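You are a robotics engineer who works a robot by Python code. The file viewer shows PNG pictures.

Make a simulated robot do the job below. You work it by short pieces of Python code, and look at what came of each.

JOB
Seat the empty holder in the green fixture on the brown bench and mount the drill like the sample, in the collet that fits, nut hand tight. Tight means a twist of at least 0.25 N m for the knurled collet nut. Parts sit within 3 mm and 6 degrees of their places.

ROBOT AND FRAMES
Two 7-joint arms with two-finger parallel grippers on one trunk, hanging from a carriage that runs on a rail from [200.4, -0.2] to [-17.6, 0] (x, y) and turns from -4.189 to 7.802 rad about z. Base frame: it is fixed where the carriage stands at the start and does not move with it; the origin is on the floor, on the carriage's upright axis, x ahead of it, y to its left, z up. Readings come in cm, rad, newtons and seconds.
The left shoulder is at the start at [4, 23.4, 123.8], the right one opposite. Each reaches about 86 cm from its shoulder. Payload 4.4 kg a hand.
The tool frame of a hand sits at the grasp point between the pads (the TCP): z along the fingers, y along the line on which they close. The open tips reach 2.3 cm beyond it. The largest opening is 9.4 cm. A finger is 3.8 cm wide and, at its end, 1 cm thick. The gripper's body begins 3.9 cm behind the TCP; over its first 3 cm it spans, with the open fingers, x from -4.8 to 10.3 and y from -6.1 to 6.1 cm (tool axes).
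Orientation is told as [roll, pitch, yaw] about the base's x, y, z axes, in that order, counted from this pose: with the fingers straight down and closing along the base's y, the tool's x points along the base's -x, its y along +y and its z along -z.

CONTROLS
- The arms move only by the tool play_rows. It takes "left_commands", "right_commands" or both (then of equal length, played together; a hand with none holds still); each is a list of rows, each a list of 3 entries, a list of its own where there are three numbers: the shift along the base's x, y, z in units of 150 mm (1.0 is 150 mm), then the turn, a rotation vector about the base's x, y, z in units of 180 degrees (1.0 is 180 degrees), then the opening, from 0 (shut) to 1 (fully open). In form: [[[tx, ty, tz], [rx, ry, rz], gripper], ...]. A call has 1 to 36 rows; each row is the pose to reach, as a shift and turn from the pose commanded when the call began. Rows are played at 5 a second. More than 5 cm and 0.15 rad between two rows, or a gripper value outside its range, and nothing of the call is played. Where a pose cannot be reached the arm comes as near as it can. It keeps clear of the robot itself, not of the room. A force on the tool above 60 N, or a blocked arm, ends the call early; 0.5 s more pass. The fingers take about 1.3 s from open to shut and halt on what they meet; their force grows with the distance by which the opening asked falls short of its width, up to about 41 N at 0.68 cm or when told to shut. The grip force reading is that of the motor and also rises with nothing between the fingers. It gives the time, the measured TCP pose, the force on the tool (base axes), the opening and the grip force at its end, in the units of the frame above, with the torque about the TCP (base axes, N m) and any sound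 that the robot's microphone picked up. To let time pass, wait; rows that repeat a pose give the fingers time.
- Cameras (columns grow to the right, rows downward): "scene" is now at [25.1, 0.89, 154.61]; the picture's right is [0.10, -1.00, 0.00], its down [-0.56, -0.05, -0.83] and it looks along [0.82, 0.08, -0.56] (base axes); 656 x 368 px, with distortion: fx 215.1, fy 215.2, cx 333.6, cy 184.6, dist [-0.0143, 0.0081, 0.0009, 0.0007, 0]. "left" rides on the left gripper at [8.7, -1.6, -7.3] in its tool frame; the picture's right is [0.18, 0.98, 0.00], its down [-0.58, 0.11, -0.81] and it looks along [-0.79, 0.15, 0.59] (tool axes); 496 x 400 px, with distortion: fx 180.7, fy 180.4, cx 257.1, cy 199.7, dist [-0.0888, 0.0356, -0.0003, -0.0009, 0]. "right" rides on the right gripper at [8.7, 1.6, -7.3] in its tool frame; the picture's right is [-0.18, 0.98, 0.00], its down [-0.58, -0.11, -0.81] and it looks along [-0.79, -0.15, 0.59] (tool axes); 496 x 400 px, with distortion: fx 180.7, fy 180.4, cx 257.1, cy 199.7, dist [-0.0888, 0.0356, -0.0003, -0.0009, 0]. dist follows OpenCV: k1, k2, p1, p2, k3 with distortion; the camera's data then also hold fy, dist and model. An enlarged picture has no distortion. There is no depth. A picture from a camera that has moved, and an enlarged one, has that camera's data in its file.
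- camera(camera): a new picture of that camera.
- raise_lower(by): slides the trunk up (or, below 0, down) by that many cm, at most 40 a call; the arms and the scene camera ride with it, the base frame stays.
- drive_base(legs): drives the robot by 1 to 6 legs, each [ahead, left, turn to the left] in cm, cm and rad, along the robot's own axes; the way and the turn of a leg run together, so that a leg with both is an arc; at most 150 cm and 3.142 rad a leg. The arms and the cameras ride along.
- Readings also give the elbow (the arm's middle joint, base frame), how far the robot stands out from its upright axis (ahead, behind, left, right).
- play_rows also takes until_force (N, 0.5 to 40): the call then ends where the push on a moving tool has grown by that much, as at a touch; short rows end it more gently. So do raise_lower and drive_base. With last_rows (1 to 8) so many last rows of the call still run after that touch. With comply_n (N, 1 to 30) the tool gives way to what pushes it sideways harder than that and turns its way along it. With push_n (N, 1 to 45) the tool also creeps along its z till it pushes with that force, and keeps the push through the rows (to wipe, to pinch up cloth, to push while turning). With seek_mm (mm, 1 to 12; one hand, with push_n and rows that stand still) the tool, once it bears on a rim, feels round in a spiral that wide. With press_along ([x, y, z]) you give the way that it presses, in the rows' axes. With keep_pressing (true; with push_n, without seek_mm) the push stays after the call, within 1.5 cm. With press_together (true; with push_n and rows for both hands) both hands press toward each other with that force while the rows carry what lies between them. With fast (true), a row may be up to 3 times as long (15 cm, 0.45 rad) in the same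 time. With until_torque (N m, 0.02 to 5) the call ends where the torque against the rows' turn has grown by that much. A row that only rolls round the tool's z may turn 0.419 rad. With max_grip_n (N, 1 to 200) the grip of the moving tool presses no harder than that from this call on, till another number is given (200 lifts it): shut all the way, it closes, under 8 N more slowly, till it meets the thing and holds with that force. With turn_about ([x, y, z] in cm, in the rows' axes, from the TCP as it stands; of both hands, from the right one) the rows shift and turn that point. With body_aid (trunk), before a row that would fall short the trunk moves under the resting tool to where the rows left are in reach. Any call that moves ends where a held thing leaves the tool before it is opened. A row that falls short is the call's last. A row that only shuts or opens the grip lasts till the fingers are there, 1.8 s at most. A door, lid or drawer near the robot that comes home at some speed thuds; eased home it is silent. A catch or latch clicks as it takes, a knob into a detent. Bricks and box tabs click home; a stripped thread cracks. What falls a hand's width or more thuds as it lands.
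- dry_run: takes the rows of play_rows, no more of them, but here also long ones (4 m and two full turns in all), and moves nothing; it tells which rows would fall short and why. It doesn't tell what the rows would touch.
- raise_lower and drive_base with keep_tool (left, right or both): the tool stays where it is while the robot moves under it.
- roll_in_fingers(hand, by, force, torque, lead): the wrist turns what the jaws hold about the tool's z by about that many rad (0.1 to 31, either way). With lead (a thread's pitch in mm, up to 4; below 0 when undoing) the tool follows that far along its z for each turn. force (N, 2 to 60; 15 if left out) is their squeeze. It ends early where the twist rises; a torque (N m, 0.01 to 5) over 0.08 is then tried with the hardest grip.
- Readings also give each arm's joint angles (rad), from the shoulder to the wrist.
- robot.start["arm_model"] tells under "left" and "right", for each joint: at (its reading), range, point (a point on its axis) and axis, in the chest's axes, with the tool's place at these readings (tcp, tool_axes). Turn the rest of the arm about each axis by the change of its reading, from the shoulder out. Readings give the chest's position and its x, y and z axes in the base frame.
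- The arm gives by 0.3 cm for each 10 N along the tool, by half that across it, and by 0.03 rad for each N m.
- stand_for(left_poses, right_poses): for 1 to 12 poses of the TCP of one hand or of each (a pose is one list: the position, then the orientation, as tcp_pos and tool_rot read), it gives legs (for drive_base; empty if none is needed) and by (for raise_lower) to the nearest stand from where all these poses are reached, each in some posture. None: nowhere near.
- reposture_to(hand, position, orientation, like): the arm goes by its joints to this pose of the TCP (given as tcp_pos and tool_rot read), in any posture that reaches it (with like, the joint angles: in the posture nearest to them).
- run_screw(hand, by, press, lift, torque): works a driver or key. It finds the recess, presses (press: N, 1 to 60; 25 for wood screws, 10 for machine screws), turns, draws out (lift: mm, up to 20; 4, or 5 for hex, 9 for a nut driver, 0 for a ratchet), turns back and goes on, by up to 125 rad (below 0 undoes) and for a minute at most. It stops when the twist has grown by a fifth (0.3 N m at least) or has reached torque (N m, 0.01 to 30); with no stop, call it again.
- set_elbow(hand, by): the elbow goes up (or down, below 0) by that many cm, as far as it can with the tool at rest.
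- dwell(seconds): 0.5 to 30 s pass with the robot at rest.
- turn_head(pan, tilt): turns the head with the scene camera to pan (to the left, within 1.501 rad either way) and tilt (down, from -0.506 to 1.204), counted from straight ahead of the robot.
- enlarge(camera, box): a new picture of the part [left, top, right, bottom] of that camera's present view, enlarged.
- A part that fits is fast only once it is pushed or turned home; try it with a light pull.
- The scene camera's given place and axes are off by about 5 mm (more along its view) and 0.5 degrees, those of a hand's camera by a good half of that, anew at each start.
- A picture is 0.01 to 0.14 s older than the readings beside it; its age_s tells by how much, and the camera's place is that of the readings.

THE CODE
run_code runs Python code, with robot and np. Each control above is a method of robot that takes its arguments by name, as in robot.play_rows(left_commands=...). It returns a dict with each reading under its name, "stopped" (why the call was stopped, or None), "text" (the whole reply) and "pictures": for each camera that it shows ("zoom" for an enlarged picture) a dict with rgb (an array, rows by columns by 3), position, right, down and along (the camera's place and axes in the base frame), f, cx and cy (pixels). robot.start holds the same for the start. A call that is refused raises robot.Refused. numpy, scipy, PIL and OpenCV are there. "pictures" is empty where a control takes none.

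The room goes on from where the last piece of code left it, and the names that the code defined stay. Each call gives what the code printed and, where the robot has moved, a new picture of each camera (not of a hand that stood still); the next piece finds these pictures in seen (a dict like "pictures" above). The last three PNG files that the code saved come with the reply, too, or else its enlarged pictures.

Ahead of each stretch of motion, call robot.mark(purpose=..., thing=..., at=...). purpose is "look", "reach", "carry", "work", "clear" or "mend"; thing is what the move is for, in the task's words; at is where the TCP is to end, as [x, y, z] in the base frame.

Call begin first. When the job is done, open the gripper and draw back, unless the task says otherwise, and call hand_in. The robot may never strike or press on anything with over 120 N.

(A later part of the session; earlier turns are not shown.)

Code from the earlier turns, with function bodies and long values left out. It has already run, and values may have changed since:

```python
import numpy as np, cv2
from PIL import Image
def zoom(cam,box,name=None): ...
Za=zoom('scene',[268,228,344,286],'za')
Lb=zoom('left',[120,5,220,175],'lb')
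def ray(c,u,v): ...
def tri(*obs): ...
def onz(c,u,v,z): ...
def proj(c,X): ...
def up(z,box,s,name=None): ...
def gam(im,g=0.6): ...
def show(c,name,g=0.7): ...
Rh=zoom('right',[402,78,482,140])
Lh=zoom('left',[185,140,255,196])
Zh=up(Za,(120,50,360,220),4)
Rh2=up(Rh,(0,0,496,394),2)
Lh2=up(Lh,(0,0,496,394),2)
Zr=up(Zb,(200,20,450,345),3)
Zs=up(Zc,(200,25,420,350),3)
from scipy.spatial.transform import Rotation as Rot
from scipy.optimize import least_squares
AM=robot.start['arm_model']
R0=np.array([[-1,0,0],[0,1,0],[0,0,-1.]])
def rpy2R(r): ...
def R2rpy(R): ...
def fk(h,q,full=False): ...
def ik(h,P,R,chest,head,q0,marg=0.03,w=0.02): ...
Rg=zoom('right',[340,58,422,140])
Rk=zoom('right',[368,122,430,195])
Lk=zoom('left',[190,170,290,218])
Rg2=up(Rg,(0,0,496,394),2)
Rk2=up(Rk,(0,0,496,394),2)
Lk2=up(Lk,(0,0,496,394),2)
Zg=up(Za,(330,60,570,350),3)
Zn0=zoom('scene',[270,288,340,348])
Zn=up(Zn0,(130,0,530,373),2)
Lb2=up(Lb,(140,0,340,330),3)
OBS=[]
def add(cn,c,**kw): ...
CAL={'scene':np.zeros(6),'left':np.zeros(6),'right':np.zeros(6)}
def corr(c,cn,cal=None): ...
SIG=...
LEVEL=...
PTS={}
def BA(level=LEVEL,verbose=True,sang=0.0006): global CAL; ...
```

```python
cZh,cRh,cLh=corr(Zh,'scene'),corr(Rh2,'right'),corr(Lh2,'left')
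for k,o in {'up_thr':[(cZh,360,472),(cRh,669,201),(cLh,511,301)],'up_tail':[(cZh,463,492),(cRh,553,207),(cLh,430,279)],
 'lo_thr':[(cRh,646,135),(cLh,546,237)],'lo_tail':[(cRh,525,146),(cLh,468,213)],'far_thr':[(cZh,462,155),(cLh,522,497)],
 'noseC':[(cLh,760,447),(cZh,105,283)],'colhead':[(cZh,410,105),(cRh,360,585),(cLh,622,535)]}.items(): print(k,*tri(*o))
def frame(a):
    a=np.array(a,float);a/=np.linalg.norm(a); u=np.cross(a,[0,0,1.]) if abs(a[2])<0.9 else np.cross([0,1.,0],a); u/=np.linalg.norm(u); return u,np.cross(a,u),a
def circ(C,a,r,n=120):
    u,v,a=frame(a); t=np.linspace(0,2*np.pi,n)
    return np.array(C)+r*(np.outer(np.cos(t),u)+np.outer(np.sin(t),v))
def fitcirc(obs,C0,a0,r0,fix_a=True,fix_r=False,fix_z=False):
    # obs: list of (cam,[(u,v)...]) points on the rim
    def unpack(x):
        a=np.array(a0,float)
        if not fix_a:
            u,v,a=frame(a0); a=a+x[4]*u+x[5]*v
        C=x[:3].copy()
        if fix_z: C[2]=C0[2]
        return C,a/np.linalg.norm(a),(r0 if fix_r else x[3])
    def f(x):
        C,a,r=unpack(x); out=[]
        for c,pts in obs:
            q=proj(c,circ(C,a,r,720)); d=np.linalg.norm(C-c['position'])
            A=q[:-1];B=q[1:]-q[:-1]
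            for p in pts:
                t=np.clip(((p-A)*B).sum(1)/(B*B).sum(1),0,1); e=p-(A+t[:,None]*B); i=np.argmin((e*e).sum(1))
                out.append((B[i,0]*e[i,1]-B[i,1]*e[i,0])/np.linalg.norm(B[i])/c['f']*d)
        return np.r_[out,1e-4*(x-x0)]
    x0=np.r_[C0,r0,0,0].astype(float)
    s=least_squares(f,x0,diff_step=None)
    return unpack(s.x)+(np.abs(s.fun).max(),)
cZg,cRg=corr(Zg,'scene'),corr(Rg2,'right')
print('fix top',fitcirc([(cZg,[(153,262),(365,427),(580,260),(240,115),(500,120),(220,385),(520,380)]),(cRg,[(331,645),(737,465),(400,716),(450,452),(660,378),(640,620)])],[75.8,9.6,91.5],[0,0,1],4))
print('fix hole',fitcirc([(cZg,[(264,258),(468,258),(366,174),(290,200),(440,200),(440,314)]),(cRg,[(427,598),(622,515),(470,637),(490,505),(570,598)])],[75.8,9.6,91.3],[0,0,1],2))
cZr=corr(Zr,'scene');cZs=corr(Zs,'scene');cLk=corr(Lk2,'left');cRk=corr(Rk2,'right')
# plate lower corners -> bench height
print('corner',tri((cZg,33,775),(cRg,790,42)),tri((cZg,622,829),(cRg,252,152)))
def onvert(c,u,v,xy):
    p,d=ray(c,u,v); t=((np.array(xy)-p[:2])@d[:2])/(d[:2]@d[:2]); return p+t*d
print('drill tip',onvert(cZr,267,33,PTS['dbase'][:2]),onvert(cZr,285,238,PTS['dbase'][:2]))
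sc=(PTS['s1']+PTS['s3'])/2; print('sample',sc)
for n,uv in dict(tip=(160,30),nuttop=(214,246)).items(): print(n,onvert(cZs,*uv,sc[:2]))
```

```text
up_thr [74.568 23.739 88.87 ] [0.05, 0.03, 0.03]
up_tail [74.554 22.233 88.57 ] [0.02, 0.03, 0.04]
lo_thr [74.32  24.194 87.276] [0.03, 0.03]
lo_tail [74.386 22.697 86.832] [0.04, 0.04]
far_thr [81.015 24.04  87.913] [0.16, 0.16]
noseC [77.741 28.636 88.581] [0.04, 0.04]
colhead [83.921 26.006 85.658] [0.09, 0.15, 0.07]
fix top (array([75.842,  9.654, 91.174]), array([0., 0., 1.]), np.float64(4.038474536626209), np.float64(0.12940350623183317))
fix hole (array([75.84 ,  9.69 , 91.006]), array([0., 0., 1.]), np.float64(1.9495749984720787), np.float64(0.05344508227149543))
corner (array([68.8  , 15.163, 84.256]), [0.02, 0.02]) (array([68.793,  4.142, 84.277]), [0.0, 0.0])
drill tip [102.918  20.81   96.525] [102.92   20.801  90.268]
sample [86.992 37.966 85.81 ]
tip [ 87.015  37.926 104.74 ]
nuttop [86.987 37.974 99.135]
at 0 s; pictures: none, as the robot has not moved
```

```python
def dcurve(c,q,pts,d):
    A=q[:-1];B=q[1:]-q[:-1];out=[]
    for p in pts:
        t=np.clip(((p-A)*B).sum(1)/((B*B).sum(1)+1e-12),0,1); e=p-(A+t[:,None]*B); i=np.argmin((e*e).sum(1))
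        out.append(np.sign(B[i,0]*e[i,1]-B[i,1]*e[i,0])*np.linalg.norm(e[i])/c['f']*d)
    return out
def dsil(c,O,a,s0,r0,s1,r1,pts):
    out=[]
    for u,v in pts:
        p,d=ray(c,u,v)
        n=np.cross(d,a); nn=np.linalg.norm(n); dist=abs((p-O)@n)/nn
        s=np.linalg.lstsq(np.stack([a,-d],1),p-O,rcond=None)[0][0]
        out.append(dist-(r0+(r1-r0)*(s-s0)/(s1-s0)))
    return out
HD=[(cZh,dict(thr=[(140,189),(285,225),(82,389),(226,427)],neckS=[(310,212),(415,235),(236,450),(355,483)],neck=[(298,214),(262,320),(231,440)],ft=[(458,160),(400,330),(360,468),(333,565)],fb=[(559,182),(515,340),(465,488),(439,592)],tap=[(545,264),(862,361),(472,526),(806,587)],tail=[(870,368),(852,480),(816,584)],nose=[(131,190),(100,275),(77,380)])),
(cRh,dict(tap=[(110,256),(460,223),(60,457),(365,460)],fb=[(551,212),(522,330),(455,440),(380,518),(410,205),(470,148)],ft=[(669,205),(650,310),(600,405),(520,505)],neck=[(762,230),(765,290),(725,380),(670,430)],thr=[(775,229),(910,221),(700,421),(825,415)],tail=[(106,275),(103,340),(75,410)])),
(cLh,dict(tap=[(250,185),(460,244),(182,345),(388,419)],fb=[(428,282),(402,360),(392,440),(403,492)],ft=[(510,304),(485,370),(470,450),(476,512),(592,250)],neck=[(643,337),(615,390),(602,460)],thr=[(670,337),(760,371),(620,484),(720,517)],tail=[(210,190),(175,240),(165,310)]))]
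HC=[(cZh,[(360,472),(463,492),None,None]),(cRh,[(669,201),(553,207),(646,135),(525,146)]),(cLh,[(511,301),(430,279),(546,237),(468,213)])]
def hframe(x):
    a=np.array([np.sin(x[3])*np.cos(x[4]),np.cos(x[3])*np.cos(x[4]),np.sin(x[4])])
    u=np.cross(a,[0,0,1.]);u/=np.linalg.norm(u); w=np.cross(u,a)
    e=np.cos(x[5])*u-np.sin(x[5])*w; n=np.cross(e,a)
    return x[:3],a,e,n
def hres(x):
    O,a,e,n=hframe(x); Rf,tf,rn,sn,rt,st,rg,rl,sl,hw=x[6:]; out=[]
    for c,D in HD:
        d=np.linalg.norm(O-c['position'])
        for k,(s,r) in dict(neck=(sn,rn),ft=(tf,Rf),fb=(0,Rf),tail=(sl,rl),nose=(st,rt)).items():
            if k in D: out+=dcurve(c,proj(c,circ(O+s*a,a,r,200)),D[k],d)
        for k,g in dict(thr=(sn,rt,st,rt),neckS=(tf,rn,sn,rn),tap=(0,rg,sl,rl)).items():
            if k in D: out+=dsil(c,O,a,*g,D[k])
    xx=np.sqrt(Rf**2-hw**2)
    Cn=[O+tf*a-xx*e+hw*n,O-xx*e+hw*n,O+tf*a-xx*e-hw*n,O-xx*e-hw*n]
    for c,L in HC:
        d=np.linalg.norm(O-c['position'])
        for X,uv in zip(Cn,L):
            if uv: out+=list((proj(c,X)[0]-uv)/c['f']*d)
    return np.array(out)
s=least_squares(hres,np.array([77.6,22.5,87.4,0,0.24,0.12,3.3,1.55,1.8,3.6,1.6,6,2,1.6,-5,0.85]),loss='soft_l1',f_scale=0.03)
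HX=s.x; print(HX,np.std(s.fun),np.abs(s.fun).max()); print(hframe(HX),np.degrees(HX[3:6]))
def draw(c,curves,name,g=0.7):
    im=np.ascontiguousarray(gam(c['rgb'],g))
    for q in curves:
        p=proj(c,q)
        cv2.polylines(im,[(p*16).round().astype(np.int32)],False,(255,0,0),1,cv2.LINE_AA,4)
    if name: Image.fromarray(im).save(name+'.png')
    return im
def holder_curves(O,a,e,n):
    Rf,tf,rn,sn,rt,st,rg,rl,sl,hw=HX[6:]
    cs=[circ(O+s*a,a,r) for s,r in[(sn,rn),(tf,Rf),(0,Rf),(sl,rl),(st,rt),(0,rg)]]
    xx=np.sqrt(Rf**2-hw**2)
    for sx in(-1,1):
        for sy in(-1,1): cs.append(np.array([O+sx*xx*e+sy*hw*n,O+tf*a+sx*xx*e+sy*hw*n]))
    return cs
for c,nm in((cZh,'zh'),(cRh,'rh'),(cLh,'lh')): draw(c,holder_curves(*hframe(HX)),nm)
```

```text
code11:33: RuntimeWarning: invalid value encountered in sqrt
  xx=np.sqrt(Rf**2-hw**2)
[77.451 22.623 87.23  -0.011  0.282  0.145  3.136  1.56   1.783  3.66
  1.478  6.08   1.895  1.647 -5.366  0.855] 0.05571909328978841 0.2639402609816699
(array([77.451, 22.623, 87.23 ]), array([-0.011,  0.96 ,  0.279]), array([ 0.989,  0.052, -0.138]), array([ 0.147, -0.274,  0.95 ])) [-0.657 16.184  8.285]
at 0 s; pictures: zh.png, rh.png, lh.png
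```

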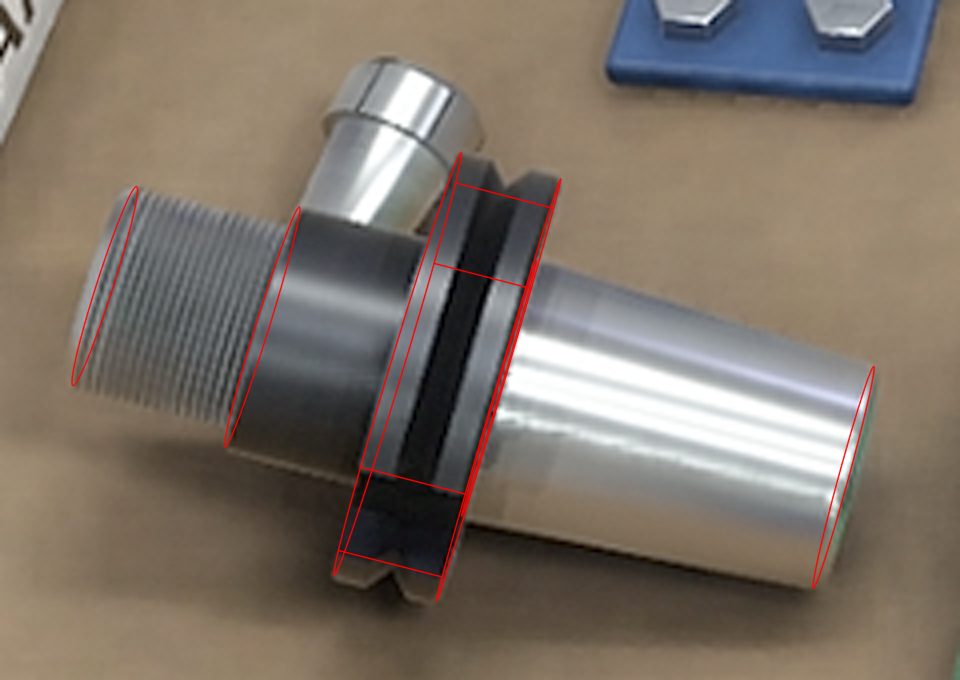

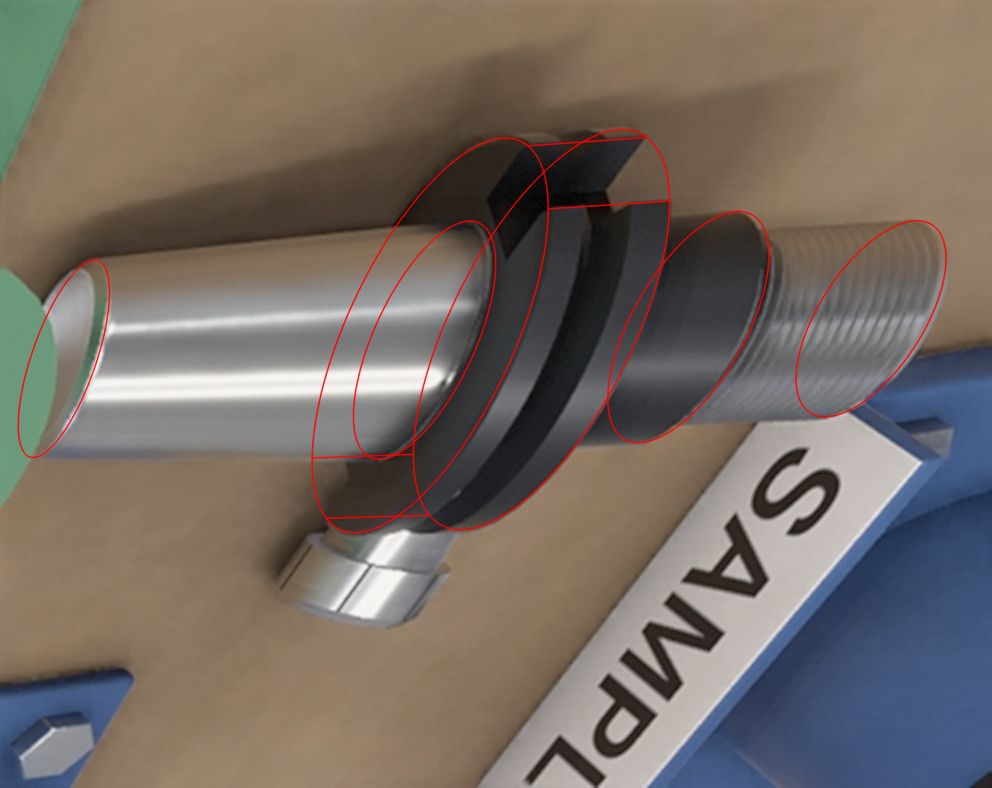

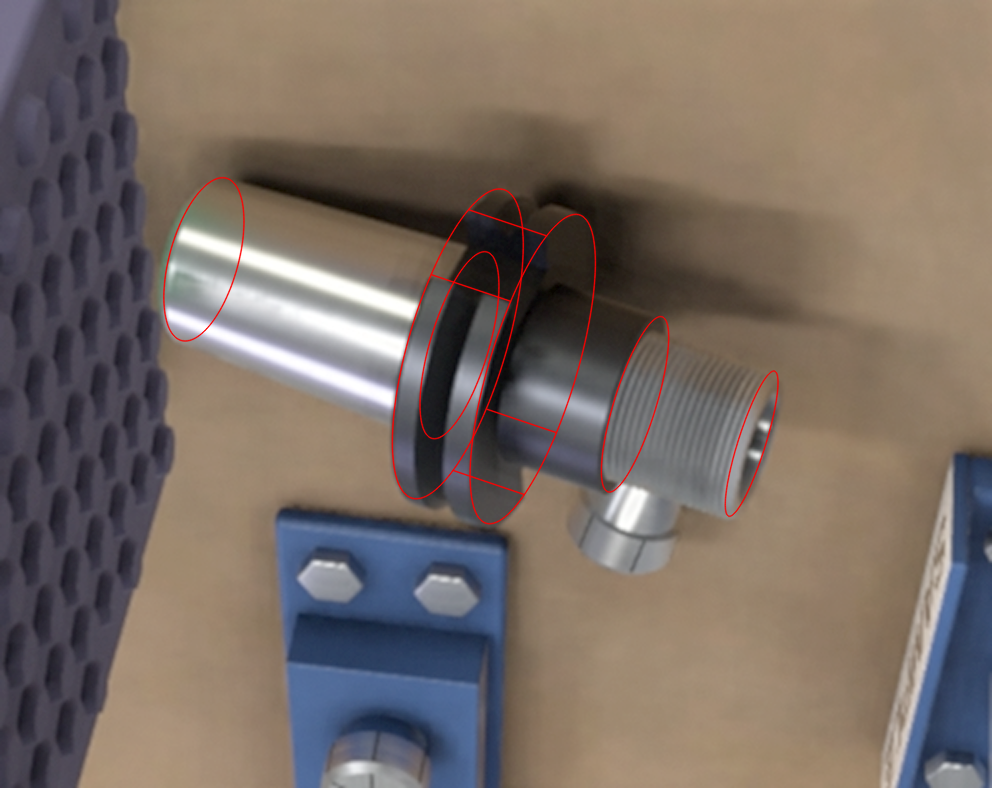

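```python
Fz=zoom('right',[130,140,230,240]); Fz2=up(Fz,(60,0,440,394),2); 
Fl=zoom('scene',[215,232,262,284]); Fl2=up(Fl,(170,0,490,373),2.5)
st=robot.start
def toolpose(r,h): return np.array(r[h+'_tcp_pos']),rpy2R(r[h+'_tool_rot'])
def grid(c,P,R,y,name):
    cs=[]
    for x in(-1.9,0,1.9): cs.append(np.array([P+R@[x,y,z] for z in np.linspace(-3.9,2.3,5)]))
    for z in(-3.9,-2,0,1.3,2.3): cs.append(np.array([P+R@[x,y,z] for x in np.linspace(-1.9,1.9,5)]))
    draw(c,cs,name,0.6)
P_,R_=toolpose(st,'right'); grid(corr(Fz2,'right'),P_,R_,-4.7,'f1')
P_,R_=toolpose(st,'left'); grid(corr(Fl2,'scene'),P_,R_,-4.7,'f2')
Fk=zoom('scene',[170,232,215,284]); Fk2=up(Fk,(170,0,490,373),2.5);grid(corr(Fk2,'scene'),P_,R_,4.7,'f3')
```

```text
at 0 s; pictures: f1.png, f2.png, f3.png
```

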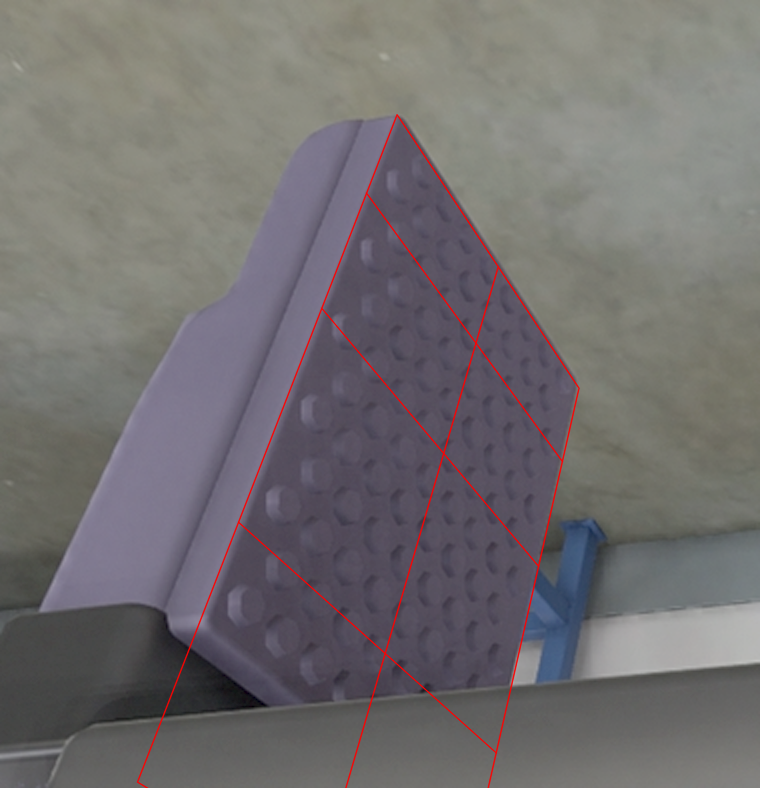

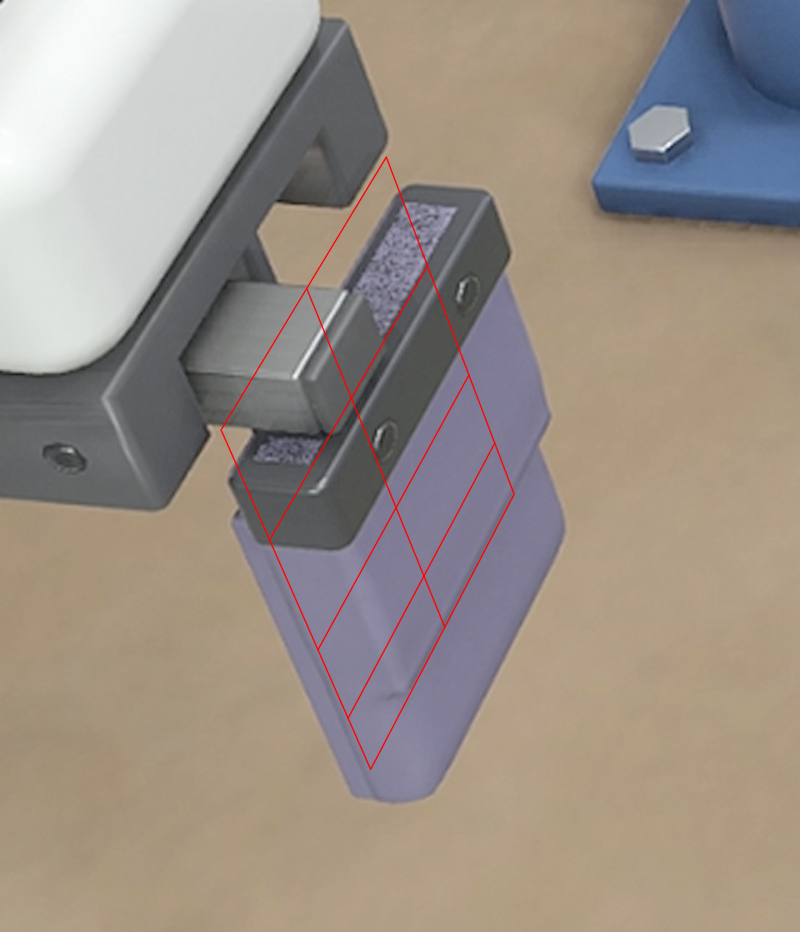

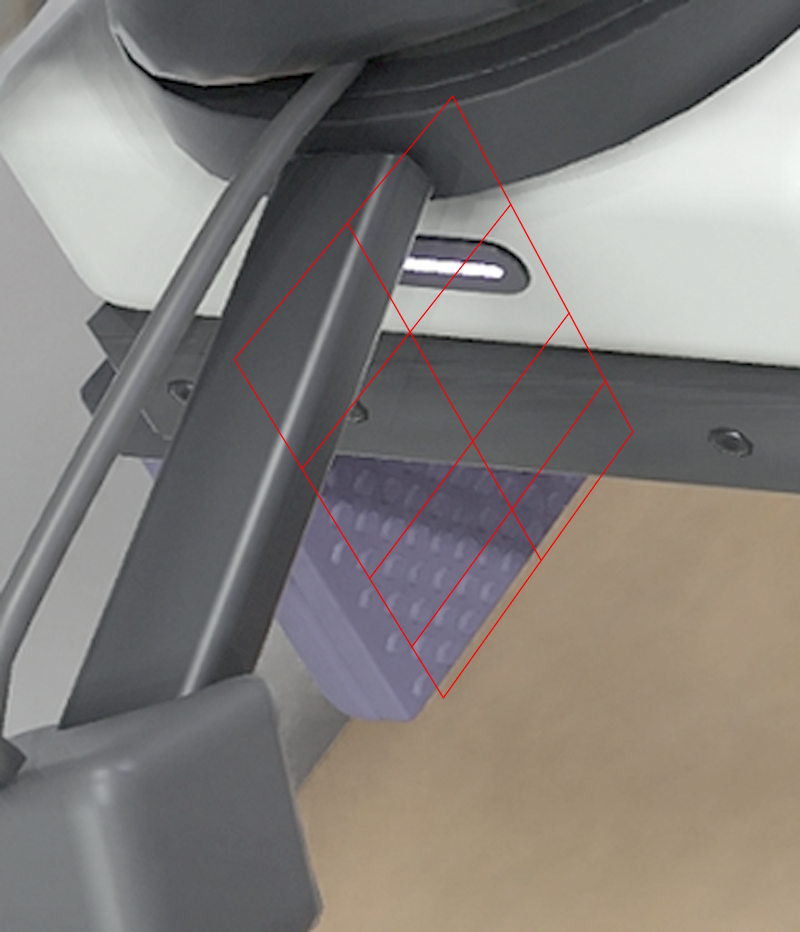

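```python
Rc_=up(Rh,(115,235,255,335),7); Lc_=up(Lh,(255,215,375,305),8); Zc_=up(Za,(180,55,260,125),11)
cRc,cLc,cZc=corr(Rc_,'right'),corr(Lc_,'left'),corr(Zc_,'scene')
show(Rc_,'a');show(Lc_,'b');show(Zc_,'c')
```

```text
at 0 s; pictures: a.png, b.png, c.png
```

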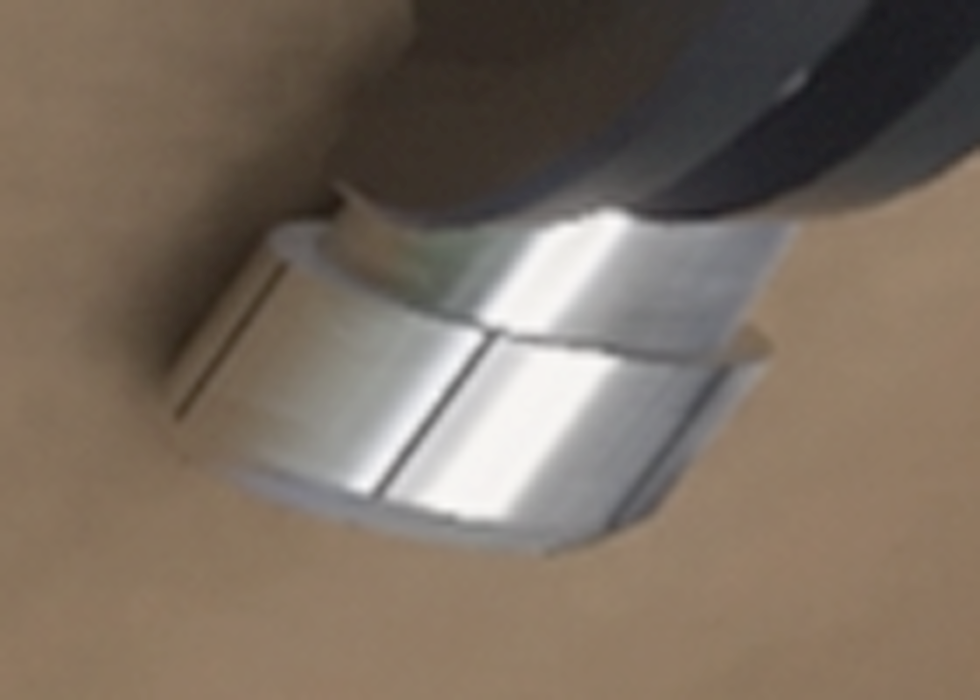

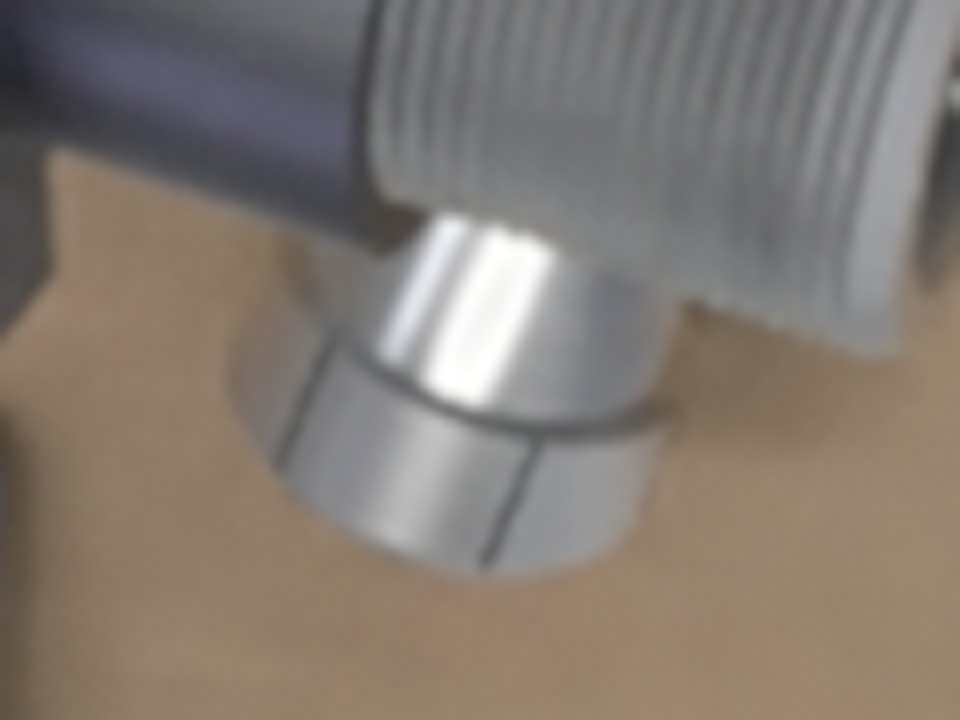

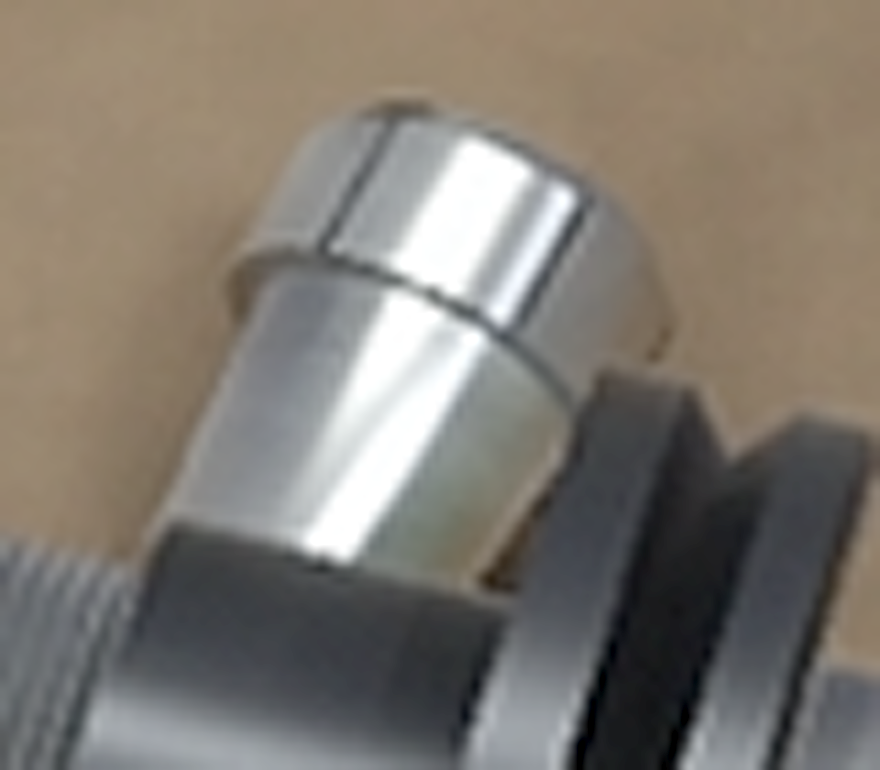

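```python
A0=tri((cZc,510,335),(cRc,497,335),(cLc,337,342));A1=tri((cZc,588,203),(cRc,378,497),(cLc,280,468))
B0=tri((cZc,325,250),(cRc,728,372),(cLc,538,440));B1=tri((cZc,393,118),(cRc,612,528),(cLc,487,567))
print(A0,A1,B0,B1)
ac=(A1[0]-A0[0]+B1[0]-B0[0])/2; print(ac,np.linalg.norm(ac),np.linalg.norm(A0[0]-B0[0]))
CD=[(cZc,dict(h0=[(228,290),(260,256),(325,250),(420,290),(510,335),(568,405)],h1=[(393,118),(480,132),(588,203),(668,310)],tap=[(250,300),(165,520),(560,440),(480,570)],hs=[(255,215),(290,160)])),
(cRc,dict(h0=[(268,240),(290,262),(380,300),(497,335),(620,355),(728,370),(770,350)],h1=[(178,420),(378,497),(500,525),(612,528)],tap=[(795,235),(735,330)],hs=[(240,275),(185,360),(740,405),(680,490)])),
(cLc,dict(h0=[(337,342),(430,410),(538,440),(660,420)],h1=[(280,468),(380,540),(487,567),(600,550)],tap=[(675,320)],hs=[(655,470)]))]
def cres(x):
    O=x[:3];a=np.array([np.cos(x[3])*np.cos(x[4]),np.sin(x[3])*np.cos(x[4]),np.sin(x[4])]);rh,lh,r0,r1=x[5:];out=[]
    for c,D in CD:
        d=np.linalg.norm(O-c['position'])
        out+=dcurve(c,proj(c,circ(O,a,rh,200)),D['h0'],d)+dcurve(c,proj(c,circ(O+lh*a,a,rh,200)),D['h1'],d)
        out+=dsil(c,O,a,0,r0,-2,r1,D['tap'])+dsil(c,O,a,0,rh,1,rh,D['hs'])
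    return np.array(out)
s=least_squares(cres,[83.3,26.2,85.5,-0.35,0.1,1.25,0.9,1.05,0.85],loss='soft_l1',f_scale=0.03);CX=s.x;print(CX,np.degrees(CX[3:5]),np.std(s.fun))
```

```text
(array([82.919, 25.399, 86.157]), [0.02, 0.01, 0.02]) (array([83.777, 25.146, 86.349]), [0.02, 0.01, 0.02]) (array([83.164, 26.535, 86.481]), [0.02, 0.01, 0.01]) (array([84.018, 26.333, 86.666]), [0.03, 0.02, 0.03])
[ 0.856 -0.228  0.189] 0.9055637049453055 1.2065679880180311
[83.3   26.192 85.296 -0.254  0.2    1.239  0.928  0.995  0.797] [-14.542  11.468] 0.034311627245302775
at 0 s; pictures: none, as the robot has not moved
```

```python
from scipy.spatial.transform import Slerp
def axes(x=None,z=None):
    z=np.array(z,float);z/=np.linalg.norm(z);x=np.array(x,float);x=x-(x@z)*z;x/=np.linalg.norm(x)
    return np.stack([x,np.cross(z,x),z],1)
def axes_x(x,z):
    x=np.array(x,float);x/=np.linalg.norm(x);z=np.array(z,float);z=z-(x@z)*x;z/=np.linalg.norm(z)
    return np.stack([x,np.cross(z,x),z],1)
def Rz(d): return Rot.from_euler('z',d,degrees=True).as_matrix()
def side(az,dip=0):
    a=np.radians(az);d=np.radians(dip); return axes(x=[0,0,1],z=[np.cos(a)*np.cos(d),np.sin(a)*np.cos(d),-np.sin(d)])
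def down(yaw): return Rz(yaw)@R0
def track(h,poses,chest,head,q,n=6):
    out=[];P0,Rr0=poses[0]
    for P1,R1 in poses[1:]:
        sl=Slerp([0,1],Rot.from_matrix([Rr0,R1]));emax=0
        for t in np.linspace(0,1,n+1)[1:]:
            q,e=ik(h,np.array(P0)*(1-t)+np.array(P1)*t,sl(t).as_matrix(),chest,head,q);emax=max(emax,e)
        rg=np.array(AM[h]['range']); el=fk(h,q,True)[2][3]; el=Rot.from_euler('z',head).apply(el)+chest
        out.append((q,emax,np.minimum(q-rg[:,0],rg[:,1]-q).min(),el)); P0,Rr0=P1,R1
    return out
O,a,e,n=hframe(HX)
Rhp=axes_x(a,[0,0,-1]); Php=O+3.7*a-0.8*Rhp[:,2]
FX=np.array([75.85,9.66,91.2])
acol=np.array([np.cos(CX[3])*np.cos(CX[4]),np.sin(CX[3])*np.cos(CX[4]),np.sin(CX[4])])
Rcp=axes_x(acol,[0,0,-1]); Pcp=CX[:3]+2*acol-1.2*Rcp[:,2]
print(R2rpy(Rhp),R2rpy(Rcp))
def rep(nm,o):
    print(nm)
    for q,e_,m,el in o: print('  ',np.round(q,2),round(e_,2),round(m,2),np.round(el))
for dx,hd in((38,0),(45,0),(42,0.3)):
    ch=np.array([dx,0,123.8]); print('=====',dx,hd)
    qr=np.array(AM['right']['at']);ql=np.array(AM['left']['at'])
    def startpose(h,q):
        p,r=fk(h,q); Rc=Rot.from_euler('z',hd).as_matrix(); return Rc@p+ch,Rc@r
    rep('R holder',track('right',[startpose('right',qr),(Php+[0,-3,10],Rhp),(Php,Rhp),(FX+[0,0,12],side(82)),(FX+[0,0,3.8],side(82)),(FX+[0,-8,8],side(82)),([106,12.6,88],down(-60)),(FX+[0,0,8],down(-60)),(FX+[0,0,8],down(0)),(FX+[0,0,8],side(100,20)),(FX+[0,0,8],side(40,20)),(FX+[0,0,8],side(0,20))],ch,hd,qr))
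    for nm,mid in(('L collet +',down(85)),('L collet -',down(-95))):
        rep(nm,track('left',[startpose('left',ql),(Pcp+[0,0,16],mid),(Pcp+[0,0,8],Rcp),(Pcp,Rcp),(FX+[0,0,12],side(-70)),(FX+[0,0,8],side(-70))],ch,hd,ql))
```

```text
[-0.     0.282 -1.559] [0.    0.2   2.888]
===== 38 0
R holder
   [ 0.88 -0.26 -1.11  1.5   0.81 -1.75  2.97] 0.0 0.03 [ 70. -11. 102.]
   [ 0.78 -0.31 -1.22  1.26  0.72 -1.52  2.88] 0.0 0.09 [ 67.  -9. 100.]
   [ 0.31  0.23 -0.77  2.07  1.24 -0.7   2.47] 0.0 0.45 [ 55. -30.  89.]
   [ 0.22  0.24 -0.8   1.9   1.48 -0.62  2.1 ] 0.0 0.62 [ 52. -30.  88.]
   [ 0.21  0.42 -0.68  2.08  1.57 -0.67  2.18] 0.0 0.43 [ 52. -37.  90.]
   [ 1.27 -0.37 -1.57  0.25  1.38 -1.25  1.7 ] 5.14 0.03 [ 74.  -7. 114.]
   [ 1.34  0.07 -1.59  1.82  1.34 -1.6   2.8 ] 0.89 0.21 [ 79. -23. 115.]
   [ 1.41  0.07 -1.65  1.82  1.39 -1.53  1.76] 0.0 0.47 [ 79. -23. 117.]
   [ 0.8   0.42 -1.22  1.94  1.55 -0.7   2.46] 0.0 0.54 [ 68. -36. 100.]
   [-0.11 -0.19 -0.69  2.21 -0.07 -1.02  2.97] 0.0 0.03 [ 41. -14.  87.]
   [-0.42 -0.37 -0.6   2.26 -0.48 -0.73  2.97] 11.04 0.03 [30. -8. 92.]
L collet +
   [ 1.02  0.88 -1.    2.    1.31 -1.83  2.47] 0.0 0.18 [ 65.  51. 112.]
   [ 0.26  0.14 -0.    2.02  0.22 -1.98  2.97] 4.32 0.03 [55. 29. 89.]
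   [ 0.21  0.12 -0.01  1.93  0.18 -1.94  2.97] 3.45 0.04 [53. 28. 88.]
   [-0.06 -0.15  0.15  2.29  1.34 -1.5   2.2 ] 0.0 0.23 [43. 18. 87.]
   [-0.11 -0.16  0.15  2.2   1.37 -1.48  2.06] 0.0 0.24 [41. 18. 87.]
L collet -
   [ 1.13  0.92 -1.14  2.    1.36 -1.74 -0.65] 0.0 0.27 [ 65.  51. 114.]
   [ 1.1   0.99 -1.37  2.04  1.11 -1.37 -2.34] 0.0 0.47 [ 63.  53. 114.]
   [ 0.98  0.94 -1.44  1.93  0.98 -1.23 -2.35] 0.0 0.58 [ 63.  52. 110.]
   [ 0.64  1.03 -1.21  2.29  0.37  0.07 -2.59] 0.0 0.23 [ 56.  54. 107.]
   [ 0.57  1.   -1.22  2.2   0.34  0.14 -2.63] 0.0 0.31 [ 55.  53. 105.]
===== 45 0
R holder
   [ 0.64 -0.34 -1.07  1.68  0.58 -1.94  2.97] 0.0 0.03 [71. -8. 97.]
   [ 0.58 -0.32 -1.18  1.46  0.51 -1.67  2.91] 0.0 0.08 [69. -9. 95.]
   [ 0.14  0.21 -0.79  2.24  1.05 -0.75  2.54] 0.0 0.27 [ 56. -29.  87.]
   [ 0.09  0.29 -0.86  2.06  1.3  -0.57  2.2 ] 0.0 0.45 [ 54. -32.  88.]
   [ 0.08  0.48 -0.73  2.25  1.41 -0.61  2.26] 0.0 0.26 [ 54. -39.  90.]
   [ 1.24 -0.37 -1.57  0.36  1.34 -1.32  1.81] 0.2 0.03 [ 81.  -7. 113.]
   [ 1.22  0.03 -1.53  1.99  1.26 -1.74  2.97] 0.0 0.03 [ 84. -22. 111.]
   [ 1.31  0.04 -1.61  1.99  1.32 -1.63  1.96] 0.0 0.37 [ 85. -22. 114.]
   [ 0.6   0.4  -1.14  2.13  1.26 -0.81  2.65] 0.0 0.36 [ 70. -35.  95.]
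   [-0.3  -0.16 -0.8   2.33 -0.2  -0.98  2.97] 0.0 0.03 [ 40. -15.  88.]
   [-0.71 -0.37 -0.72  2.35 -0.58 -0.58  2.97] 10.26 0.03 [29. -8. 96.]
L collet +
   [ 0.97  0.99 -1.    2.24  1.35 -1.8   2.62] 0.0 0.21 [ 69.  53. 112.]
   [ 0.06  0.15  0.04  2.25  0.23 -1.98  2.97] 5.46 0.03 [54. 29. 87.]
   [ 0.03  0.12  0.01  2.15  0.19 -1.98  2.97] 4.56 0.03 [53. 28. 87.]
   [-0.26 -0.13  0.13  2.46  1.39 -1.47  2.19] 0.0 0.05 [42. 19. 87.]
   [-0.32 -0.13  0.13  2.37  1.41 -1.45  2.04] 0.0 0.15 [40. 19. 88.]
L collet -
   [ 1.06  1.02 -1.12  2.24  1.37 -1.74 -0.51] 0.0 0.27 [ 69.  54. 114.]
   [ 1.02  1.09 -1.37  2.27  1.03 -1.39 -2.21] 0.0 0.24 [ 66.  55. 114.]
   [ 0.9   1.04 -1.45  2.15  0.87 -1.25 -2.21] 0.0 0.37 [ 66.  54. 111.]
   [ 0.35  1.07 -1.05  2.46 -0.05 -0.02 -2.31] 0.0 0.05 [ 57.  55. 105.]
   [ 0.25  1.02 -1.03  2.37 -0.09  0.07 -2.36] 0.0 0.15 [ 56.  54. 103.]
===== 42 0.3
R holder
   [ 0.6  -0.14 -0.83  1.82  0.52 -1.98  2.97] 1.34 0.03 [72. -7. 95.]
   [ 0.52 -0.14 -0.91  1.62  0.43 -1.75  2.92] 0.28 0.08 [69. -8. 93.]
   [-0.04  0.28 -0.48  2.36  1.   -0.74  2.56] 0.0 0.16 [ 57. -29.  87.]
   [-0.09  0.38 -0.57  2.17  1.26 -0.51  2.22] 0.0 0.35 [ 56. -33.  88.]
   [-0.18  0.58 -0.41  2.35  1.42 -0.51  2.25] 0.0 0.16 [ 56. -41.  92.]
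   [ 1.06  0.1  -1.07  0.88  0.92 -1.55  2.  ] 0.0 0.46 [ 85. -12. 107.]
   [ 0.95  0.29 -1.22  2.13  1.12 -1.98  2.97] 0.45 0.03 [ 84. -20. 103.]
   [ 1.08  0.32 -1.35  2.14  1.2  -1.86  2.01] 0.0 0.15 [ 87. -20. 107.]
   [ 0.29  0.54 -0.73  2.26  1.18 -0.9   2.65] 0.0 0.25 [ 69. -34.  93.]
   [-0.36 -0.2  -0.55  2.43 -0.23 -0.96  2.97] 0.0 0.03 [ 40. -16.  89.]
   [-0.57 -0.37 -0.46  2.47 -0.49 -0.72  2.97] 12.88 0.03 [ 33. -12.  93.]
L collet +
   [ 1.09  0.53 -1.09  1.89  1.23 -1.9   2.38] 0.0 0.11 [ 63.  48. 110.]
   [ 0.37  0.03 -0.3   1.91  0.21 -1.98  2.97] 3.51 0.03 [54. 29. 90.]
   [ 0.3   0.03 -0.31  1.82  0.18 -1.9   2.96] 2.66 0.04 [52. 28. 89.]
   [-0.03 -0.16 -0.15  2.2   1.32 -1.5   2.19] 0.0 0.24 [43. 18. 87.]
   [-0.08 -0.15 -0.15  2.12  1.35 -1.48  2.06] 0.0 0.26 [41. 18. 87.]
L collet -
   [ 1.22  0.57 -1.25  1.89  1.32 -1.77 -0.72] 0.0 0.24 [ 64.  50. 113.]
   [ 1.23  0.66 -1.52  1.94  1.13 -1.37 -2.4 ] 0.0 0.58 [ 61.  52. 113.]
   [ 1.11  0.63 -1.58  1.83  1.   -1.25 -2.42] 0.0 0.58 [ 61.  51. 110.]
   [ 1.04  0.77 -1.65  2.2   0.69  0.13 -2.84] 0.0 0.16 [ 56.  54. 109.]
   [ 0.99  0.75 -1.7   2.12  0.65  0.2  -2.87] 0.0 0.13 [ 56.  53. 107.]
at 0 s; pictures: none, as the robot has not moved
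```

```python
S0=corr(st['pictures']['scene'],'scene')
for uv in[(250,192),(122,368),(365,199),(368,366),(308,134),(363,135)]: print(uv,onz(S0,*uv,84.2))
fl=onz(S0,390,197,0);print('floor line',fl)
for uv in[(287,10),(295,90)]:
    p,d=ray(S0,*uv);print(p+d*(fl[0]-p[0])/d[0])
Zw=zoom('scene',[200,0,420,200]); 
Lw=zoom('left',[300,0,496,260])
print(robot.stand_for(right_poses=[list(Php)+list(R2rpy(Rhp)),list(FX+[0,0,4])+list(R2rpy(side(82))),[106,12.6,88,0,0,-0.8]]))
```

```text
(250, 192) [116.883  58.055  84.2  ]
(122, 368) [38.778 58.375 84.2  ]
(365, 199) [116.763  -5.926  84.2  ]
(368, 366) [45.579 -5.534 84.2  ]
(308, 134) [207.201  43.478  84.2  ]
(363, 135) [209.233  -5.722  84.2  ]
floor line [232.661 -43.614   0.   ]
[232.661  58.848 174.256]
[232.661  58.607 116.389]
solution.py:74: UserWarning: Gimbal lock detected. Setting third angle to zero since it is not possible to uniquely determine all angles.
{'stopped': None, 'text': 'legs: [[60.08, -0.05, 0.0], [0.0, 0.0, 0.262]]\nby: 0.0', 'legs': [[60.08, -0.05, 0.0], [0.0, 0.0, 0.262]], 'by': 0.0, 'pictures': {}}
at 0 s; pictures: scene, 019_zoom.png, 020_zoom.png
```

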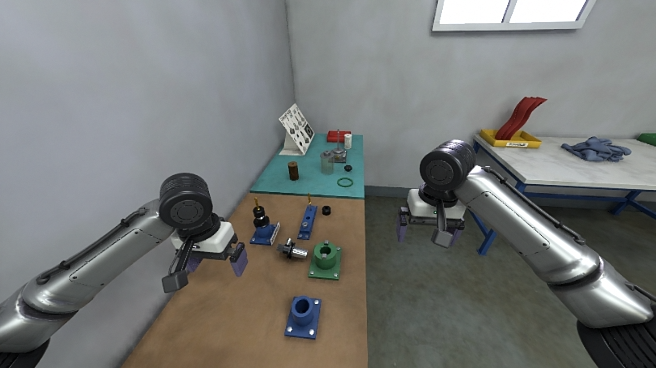

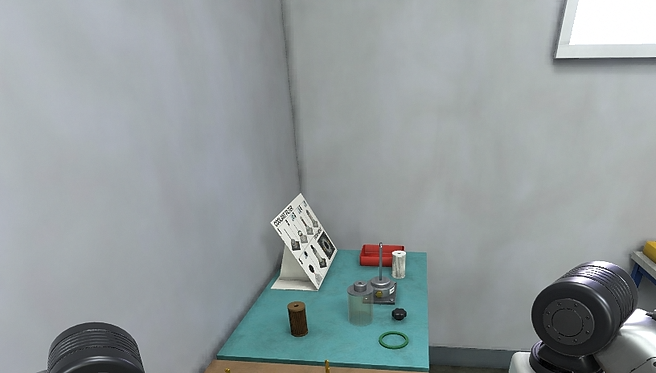

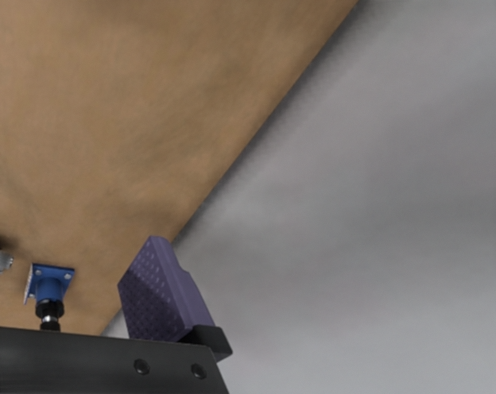

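```python
W1=zoom('scene',[355,175,420,210],'w1'); W2=zoom('scene',[250,0,330,110]); 
im=W2['rgb'].astype(float); im=np.clip((im-90)*3,0,255).astype(np.uint8); Image.fromarray(im).save('w2.png')
W3=zoom('scene',[225,125,325,205],'w3')
```

```text
at 0 s; pictures: w1.png, w2.png, w3.png
```

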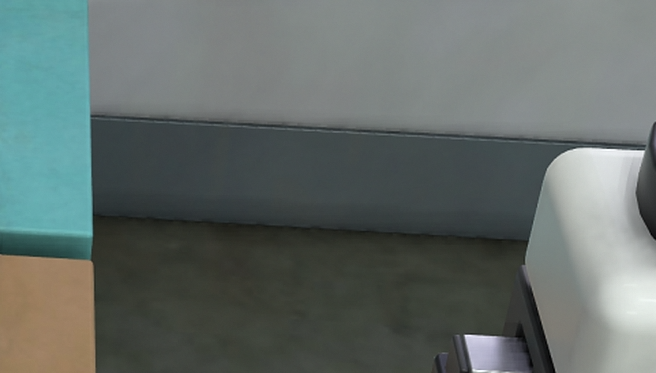

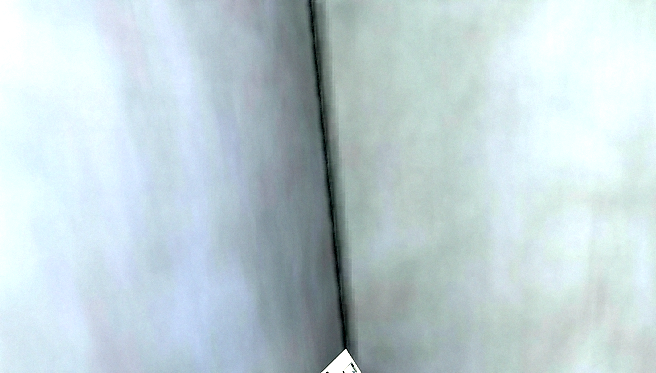

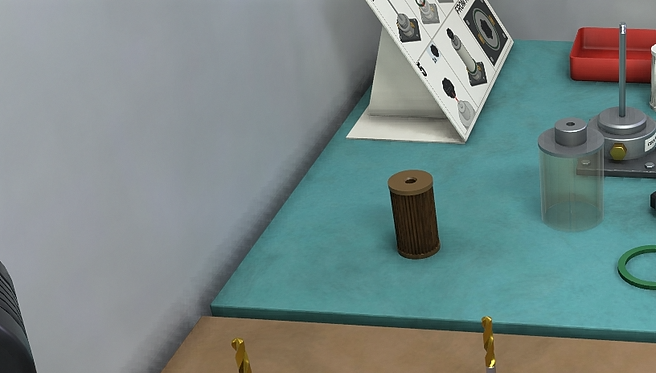

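```python
c1=corr(W1,'scene');c2=corr(W2,'scene')
for uv in[(100,214),(520,240)]: print(onz(c1,*uv,0))
xw=onz(c1,100,214,0)[0]+1.5
for uv in[(311,10),(345,335)]:
    p,d=ray(c2,*uv);print(p+d*(xw-p[0])/d[0])
print(onz(corr(W3,'scene'),201,317,84.2))
```

```text
[233.342 -14.224   0.   ]
[233.03  -62.808   0.   ]
[234.842  60.485 178.7  ]
[234.842  60.216 108.083]
[115.85   59.005  84.2  ]
at 0 s; pictures: none, as the robot has not moved
```

```python
import warnings; warnings.filterwarnings('ignore')
def rodr(a,t):
    K=np.array([[0,-a[2],a[1]],[a[2],0,-a[0]],[-a[1],a[0],0]]); return np.eye(3)+np.sin(t)*K+(1-np.cos(t))*K@K
AMn={h:dict(p=np.array(AM[h]['point']),a=np.array(AM[h]['axis'])/np.linalg.norm(AM[h]['axis'],axis=1)[:,None],at=np.array(AM[h]['at']),rg=np.array(AM[h]['range']),tcp=np.array(AM[h]['tcp']),T=np.array(AM[h]['tool_axes']).T) for h in AM}
def fkj(h,q):
    m=AMn[h];R=np.eye(3);t=np.zeros(3);ps=[];ax=[]
    for i in range(7):
        p=m['p'][i];ps.append(R@p+t);ax.append(R@m['a'][i]);Ri=rodr(m['a'][i],q[i]-m['at'][i]);t=R@(p-Ri@p)+t;R=R@Ri
    P=R@m['tcp']+t;ps=np.array(ps);ax=np.array(ax)
    J=np.vstack([np.cross(ax,P-ps).T,30*ax.T]); return P,R@m['T'],J,ps
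def logR(R):
    return Rot.from_matrix(R).as_rotvec()
def newton(h,Pl,Rl,q,it=30):
    for _ in range(it):
        p,r,J,ps=fkj(h,q);e=np.r_[Pl-p,30*logR(Rl@r.T)]
        if np.linalg.norm(e)<0.02: return q,True,J,ps
        dq=J.T@np.linalg.solve(J@J.T+1.0*np.eye(6),e); q=q+dq*min(1,0.5/np.abs(dq).max())
    return q,False,J,ps
def manifold(h,P,R,ch,hd,seeds):
    Rc=rodr([0,0,1],hd);Pl=Rc.T@(np.array(P)-ch);Rl=Rc.T@R;out=[];rg=AMn[h]['rg']
    for q0 in seeds:
        q0,ok,J,ps=newton(h,Pl,Rl,np.array(q0,float),60)
        if not ok: continue
        for sg in(1,-1):
            q=q0.copy();nv0=None;_,_,J,ps=fkj(h,q)
            for k in range(18):
                qq=(q+np.pi)%(2*np.pi)-np.pi
                out.append((np.minimum(qq-rg[:,0],rg[:,1]-qq).min(),qq,Rc@ps[3]+ch))
                nv=np.linalg.svd(J)[2][-1]
                nv=nv*(sg if nv0 is None else np.sign(nv@nv0));nv0=nv
                q,ok,J,ps=newton(h,Pl,Rl,q+0.15*nv)
                if not ok:break
    return out
def best(h,P,R,ch,hd=0,zmin=100):
    q0=AMn[h]['at'];seeds=[q0,np.r_[0.8,0.3,-1.2,1.8,-1.2,0.8,-1]]
    o=[x for x in manifold(h,P,R,ch,hd,seeds) if x[2][2]>zmin and x[2][1]<49.5]
    if not o: return 'none'
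    m=max(o,key=lambda x:x[0]); return f"{m[0]:.2f} {np.round(m[1],2)} el {np.round(m[2])}"
def tiltx(R,b): return R@Rot.from_euler('y',b,degrees=True).as_matrix()
for dx,dz in((35,0),(45,0),(45,8),(52,0),(55,8)):
    ch=np.array([dx,0,123.8+dz]);print('==',dx,dz)
    for nm,h,P,R in[('hpick','right',Php,Rhp),('hplace','right',FX+[0,0,4],side(82)),('cpick','right',Pcp,Rcp),('cplace60','right',FX+[0,0,9],side(60)),('cplace30','right',FX+[0,0,9],side(30)),('cplace100','right',FX+[0,0,9],side(100)),('nut','right',[106,12.6,88],down(0)),('drill','right',[103,20.8,95],down(0)),('drillhi','right',FX+[0,0,20],down(0))]:
        print(nm,best(h,P,R,ch))
```

```text
== 35 0
hpick 0.13 [ 1.08 -0.27 -1.53  1.15 -2.03  1.26 -0.16] el [ 70. -10. 107.]
hplace 0.57 [ 0.81  0.46 -1.49  1.82  0.14  0.11 -2.44] el [ 65. -37. 100.]
cpick -0.16 [ 1.1  -0.56 -1.54  0.54  0.92 -1.35 -1.71] el [ 66.  -1. 110.]
cplace60 0.46 [ 0.87  0.45 -1.55  2.05 -0.64 -0.54 -1.63] el [ 66. -37. 101.]
cplace30 0.44 [ 0.9   0.27 -1.7   2.07 -0.7  -1.3  -1.63] el [ 68. -31. 101.]
cplace100 0.74 [ 0.83  0.43 -1.31  1.77 -0.74  0.51 -1.48] el [ 66. -36. 101.]
nut none
drill none
drillhi 0.47 [ 1.71  0.07 -1.61  1.76  1.7  -1.52  1.68] el [ 76. -23. 129.]
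== 45 0
hpick 0.15 [ 0.95 -0.25 -1.54  1.46 -2.22  1.39  0.08] el [ 78. -11. 103.]
hplace -0.51 [-0.35 -0.91  0.12  2.07  0.76 -1.89  1.46] el [ 44.   6. 101.]
cpick -0.01 [ 1.01 -0.41 -1.58  1.07 -2.33  1.56  1.76] el [ 77.  -6. 106.]
cplace60 0.25 [ 0.9   0.42 -1.8   2.26  2.39  0.86  1.52] el [ 76. -36. 101.]
cplace30 -0.17 [-0.78 -0.57 -0.58  2.23  0.66 -0.49  1.71] el [ 29.  -2. 100.]
cplace100 0.45 [ 0.83  0.5  -1.49  2.06 -0.9   0.24 -1.38] el [ 74. -39. 101.]
nut -0.01 [ 1.24 -0.41 -1.61  0.27 -1.75  1.31 -2.43] el [ 80.  -6. 113.]
drill none
drillhi 0.43 [ 1.71  0.03 -1.58  2.02 -1.45  1.51 -1.15] el [ 86. -21. 129.]
== 45 8
hpick 0.15 [ 0.8  -0.25 -1.56  1.29 -2.33  1.28 -0.04] el [ 74. -11. 107.]
hplace 0.66 [ 0.42  0.46 -1.36  1.85 -0.52  0.14 -2.12] el [ 64. -37. 100.]
cpick -0.06 [ 0.87 -0.46 -1.6   0.84 -2.44  1.39  1.67] el [ 73.  -4. 111.]
cplace60 0.01 [-0.5  -0.39 -0.32  2.07 -2.12  0.98 -1.47] el [ 35.  -8. 100.]
cplace30 0.15 [-0.56 -0.25 -0.61  2.04  0.48 -0.16  2.17] el [ 32. -12. 100.]
cplace100 0.64 [ 0.46  0.43 -1.21  1.88 -1.1   0.53 -1.44] el [ 66. -36. 101.]
nut none
drill none
drillhi 0.43 [ 1.49  0.03 -1.64  2.02 -1.67  1.55 -1.15] el [ 86. -21. 129.]
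== 52 0
hpick 0.14 [ 0.83 -0.27 -1.57  1.6  -2.34  1.49  0.2 ] el [ 82. -11. 100.]
hplace -0.41 [-0.64 -0.81 -0.09  2.2   0.85 -1.81  1.45] el [ 43.   4. 101.]
cpick 0.01 [ 0.87 -0.4  -1.56  1.27  0.68 -1.7  -1.27] el [ 82.  -6. 102.]
cplace60 -0.17 [-0.83 -0.57 -0.45  2.37  0.85 -1.18  1.62] el [ 35.  -2. 101.]
cplace30 0.06 [-0.88 -0.35 -0.74  2.29 -2.58  0.28 -1.3 ] el [ 31.  -9. 100.]
cplace100 0.29 [ 0.83  0.51 -1.64  2.22 -1.83  0.07 -0.52] el [ 81. -39. 100.]
nut 0.27 [ 1.2  -0.13 -1.58  0.99  1.24 -1.4   1.15] el [ 90. -15. 111.]
drill 0.08 [ 1.3  -0.32 -1.56  0.9   1.31 -1.49  1.23] el [ 89.  -9. 115.]
drillhi 0.35 [ 1.75 -0.06 -1.57  2.16  1.71 -1.47  2.21] el [ 93. -18. 130.]
== 55 8
hpick 0.15 [ 0.62 -0.25 -1.59  1.5  -2.54  1.42  0.11] el [ 80. -11. 103.]
hplace 0.50 [ 0.69  0.45 -1.93  2.01 -1.48 -0.44 -1.11] el [ 80. -37. 104.]
cpick -0.00 [ 0.66 -0.4  -1.56  1.15 -2.68  1.61  1.8 ] el [ 79.  -6. 106.]
cplace60 0.33 [-0.64 -0.06 -0.6   2.19 -2.08  0.61 -1.43] el [ 39. -19. 100.]
cplace30 0.41 [-0.62  0.02 -0.89  2.1  -1.66 -0.24 -1.95] el [ 39. -22. 100.]
cplace100 0.43 [ 0.43  0.5  -1.43  2.08 -1.31  0.29 -1.33] el [ 74. -39. 101.]
nut 0.25 [ 1.02 -0.15 -1.54  0.94 -2.08  1.35 -2.01] el [ 90. -15. 113.]
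drill 0.08 [ 1.13 -0.32 -1.56  0.91 -2.    1.43 -1.89] el [ 90.  -9. 117.]
drillhi 0.30 [ 1.41 -0.1  -1.62  2.21  1.42 -1.64  2.31] el [ 95. -16. 126.]
at 0 s; pictures: none, as the robot has not moved
```

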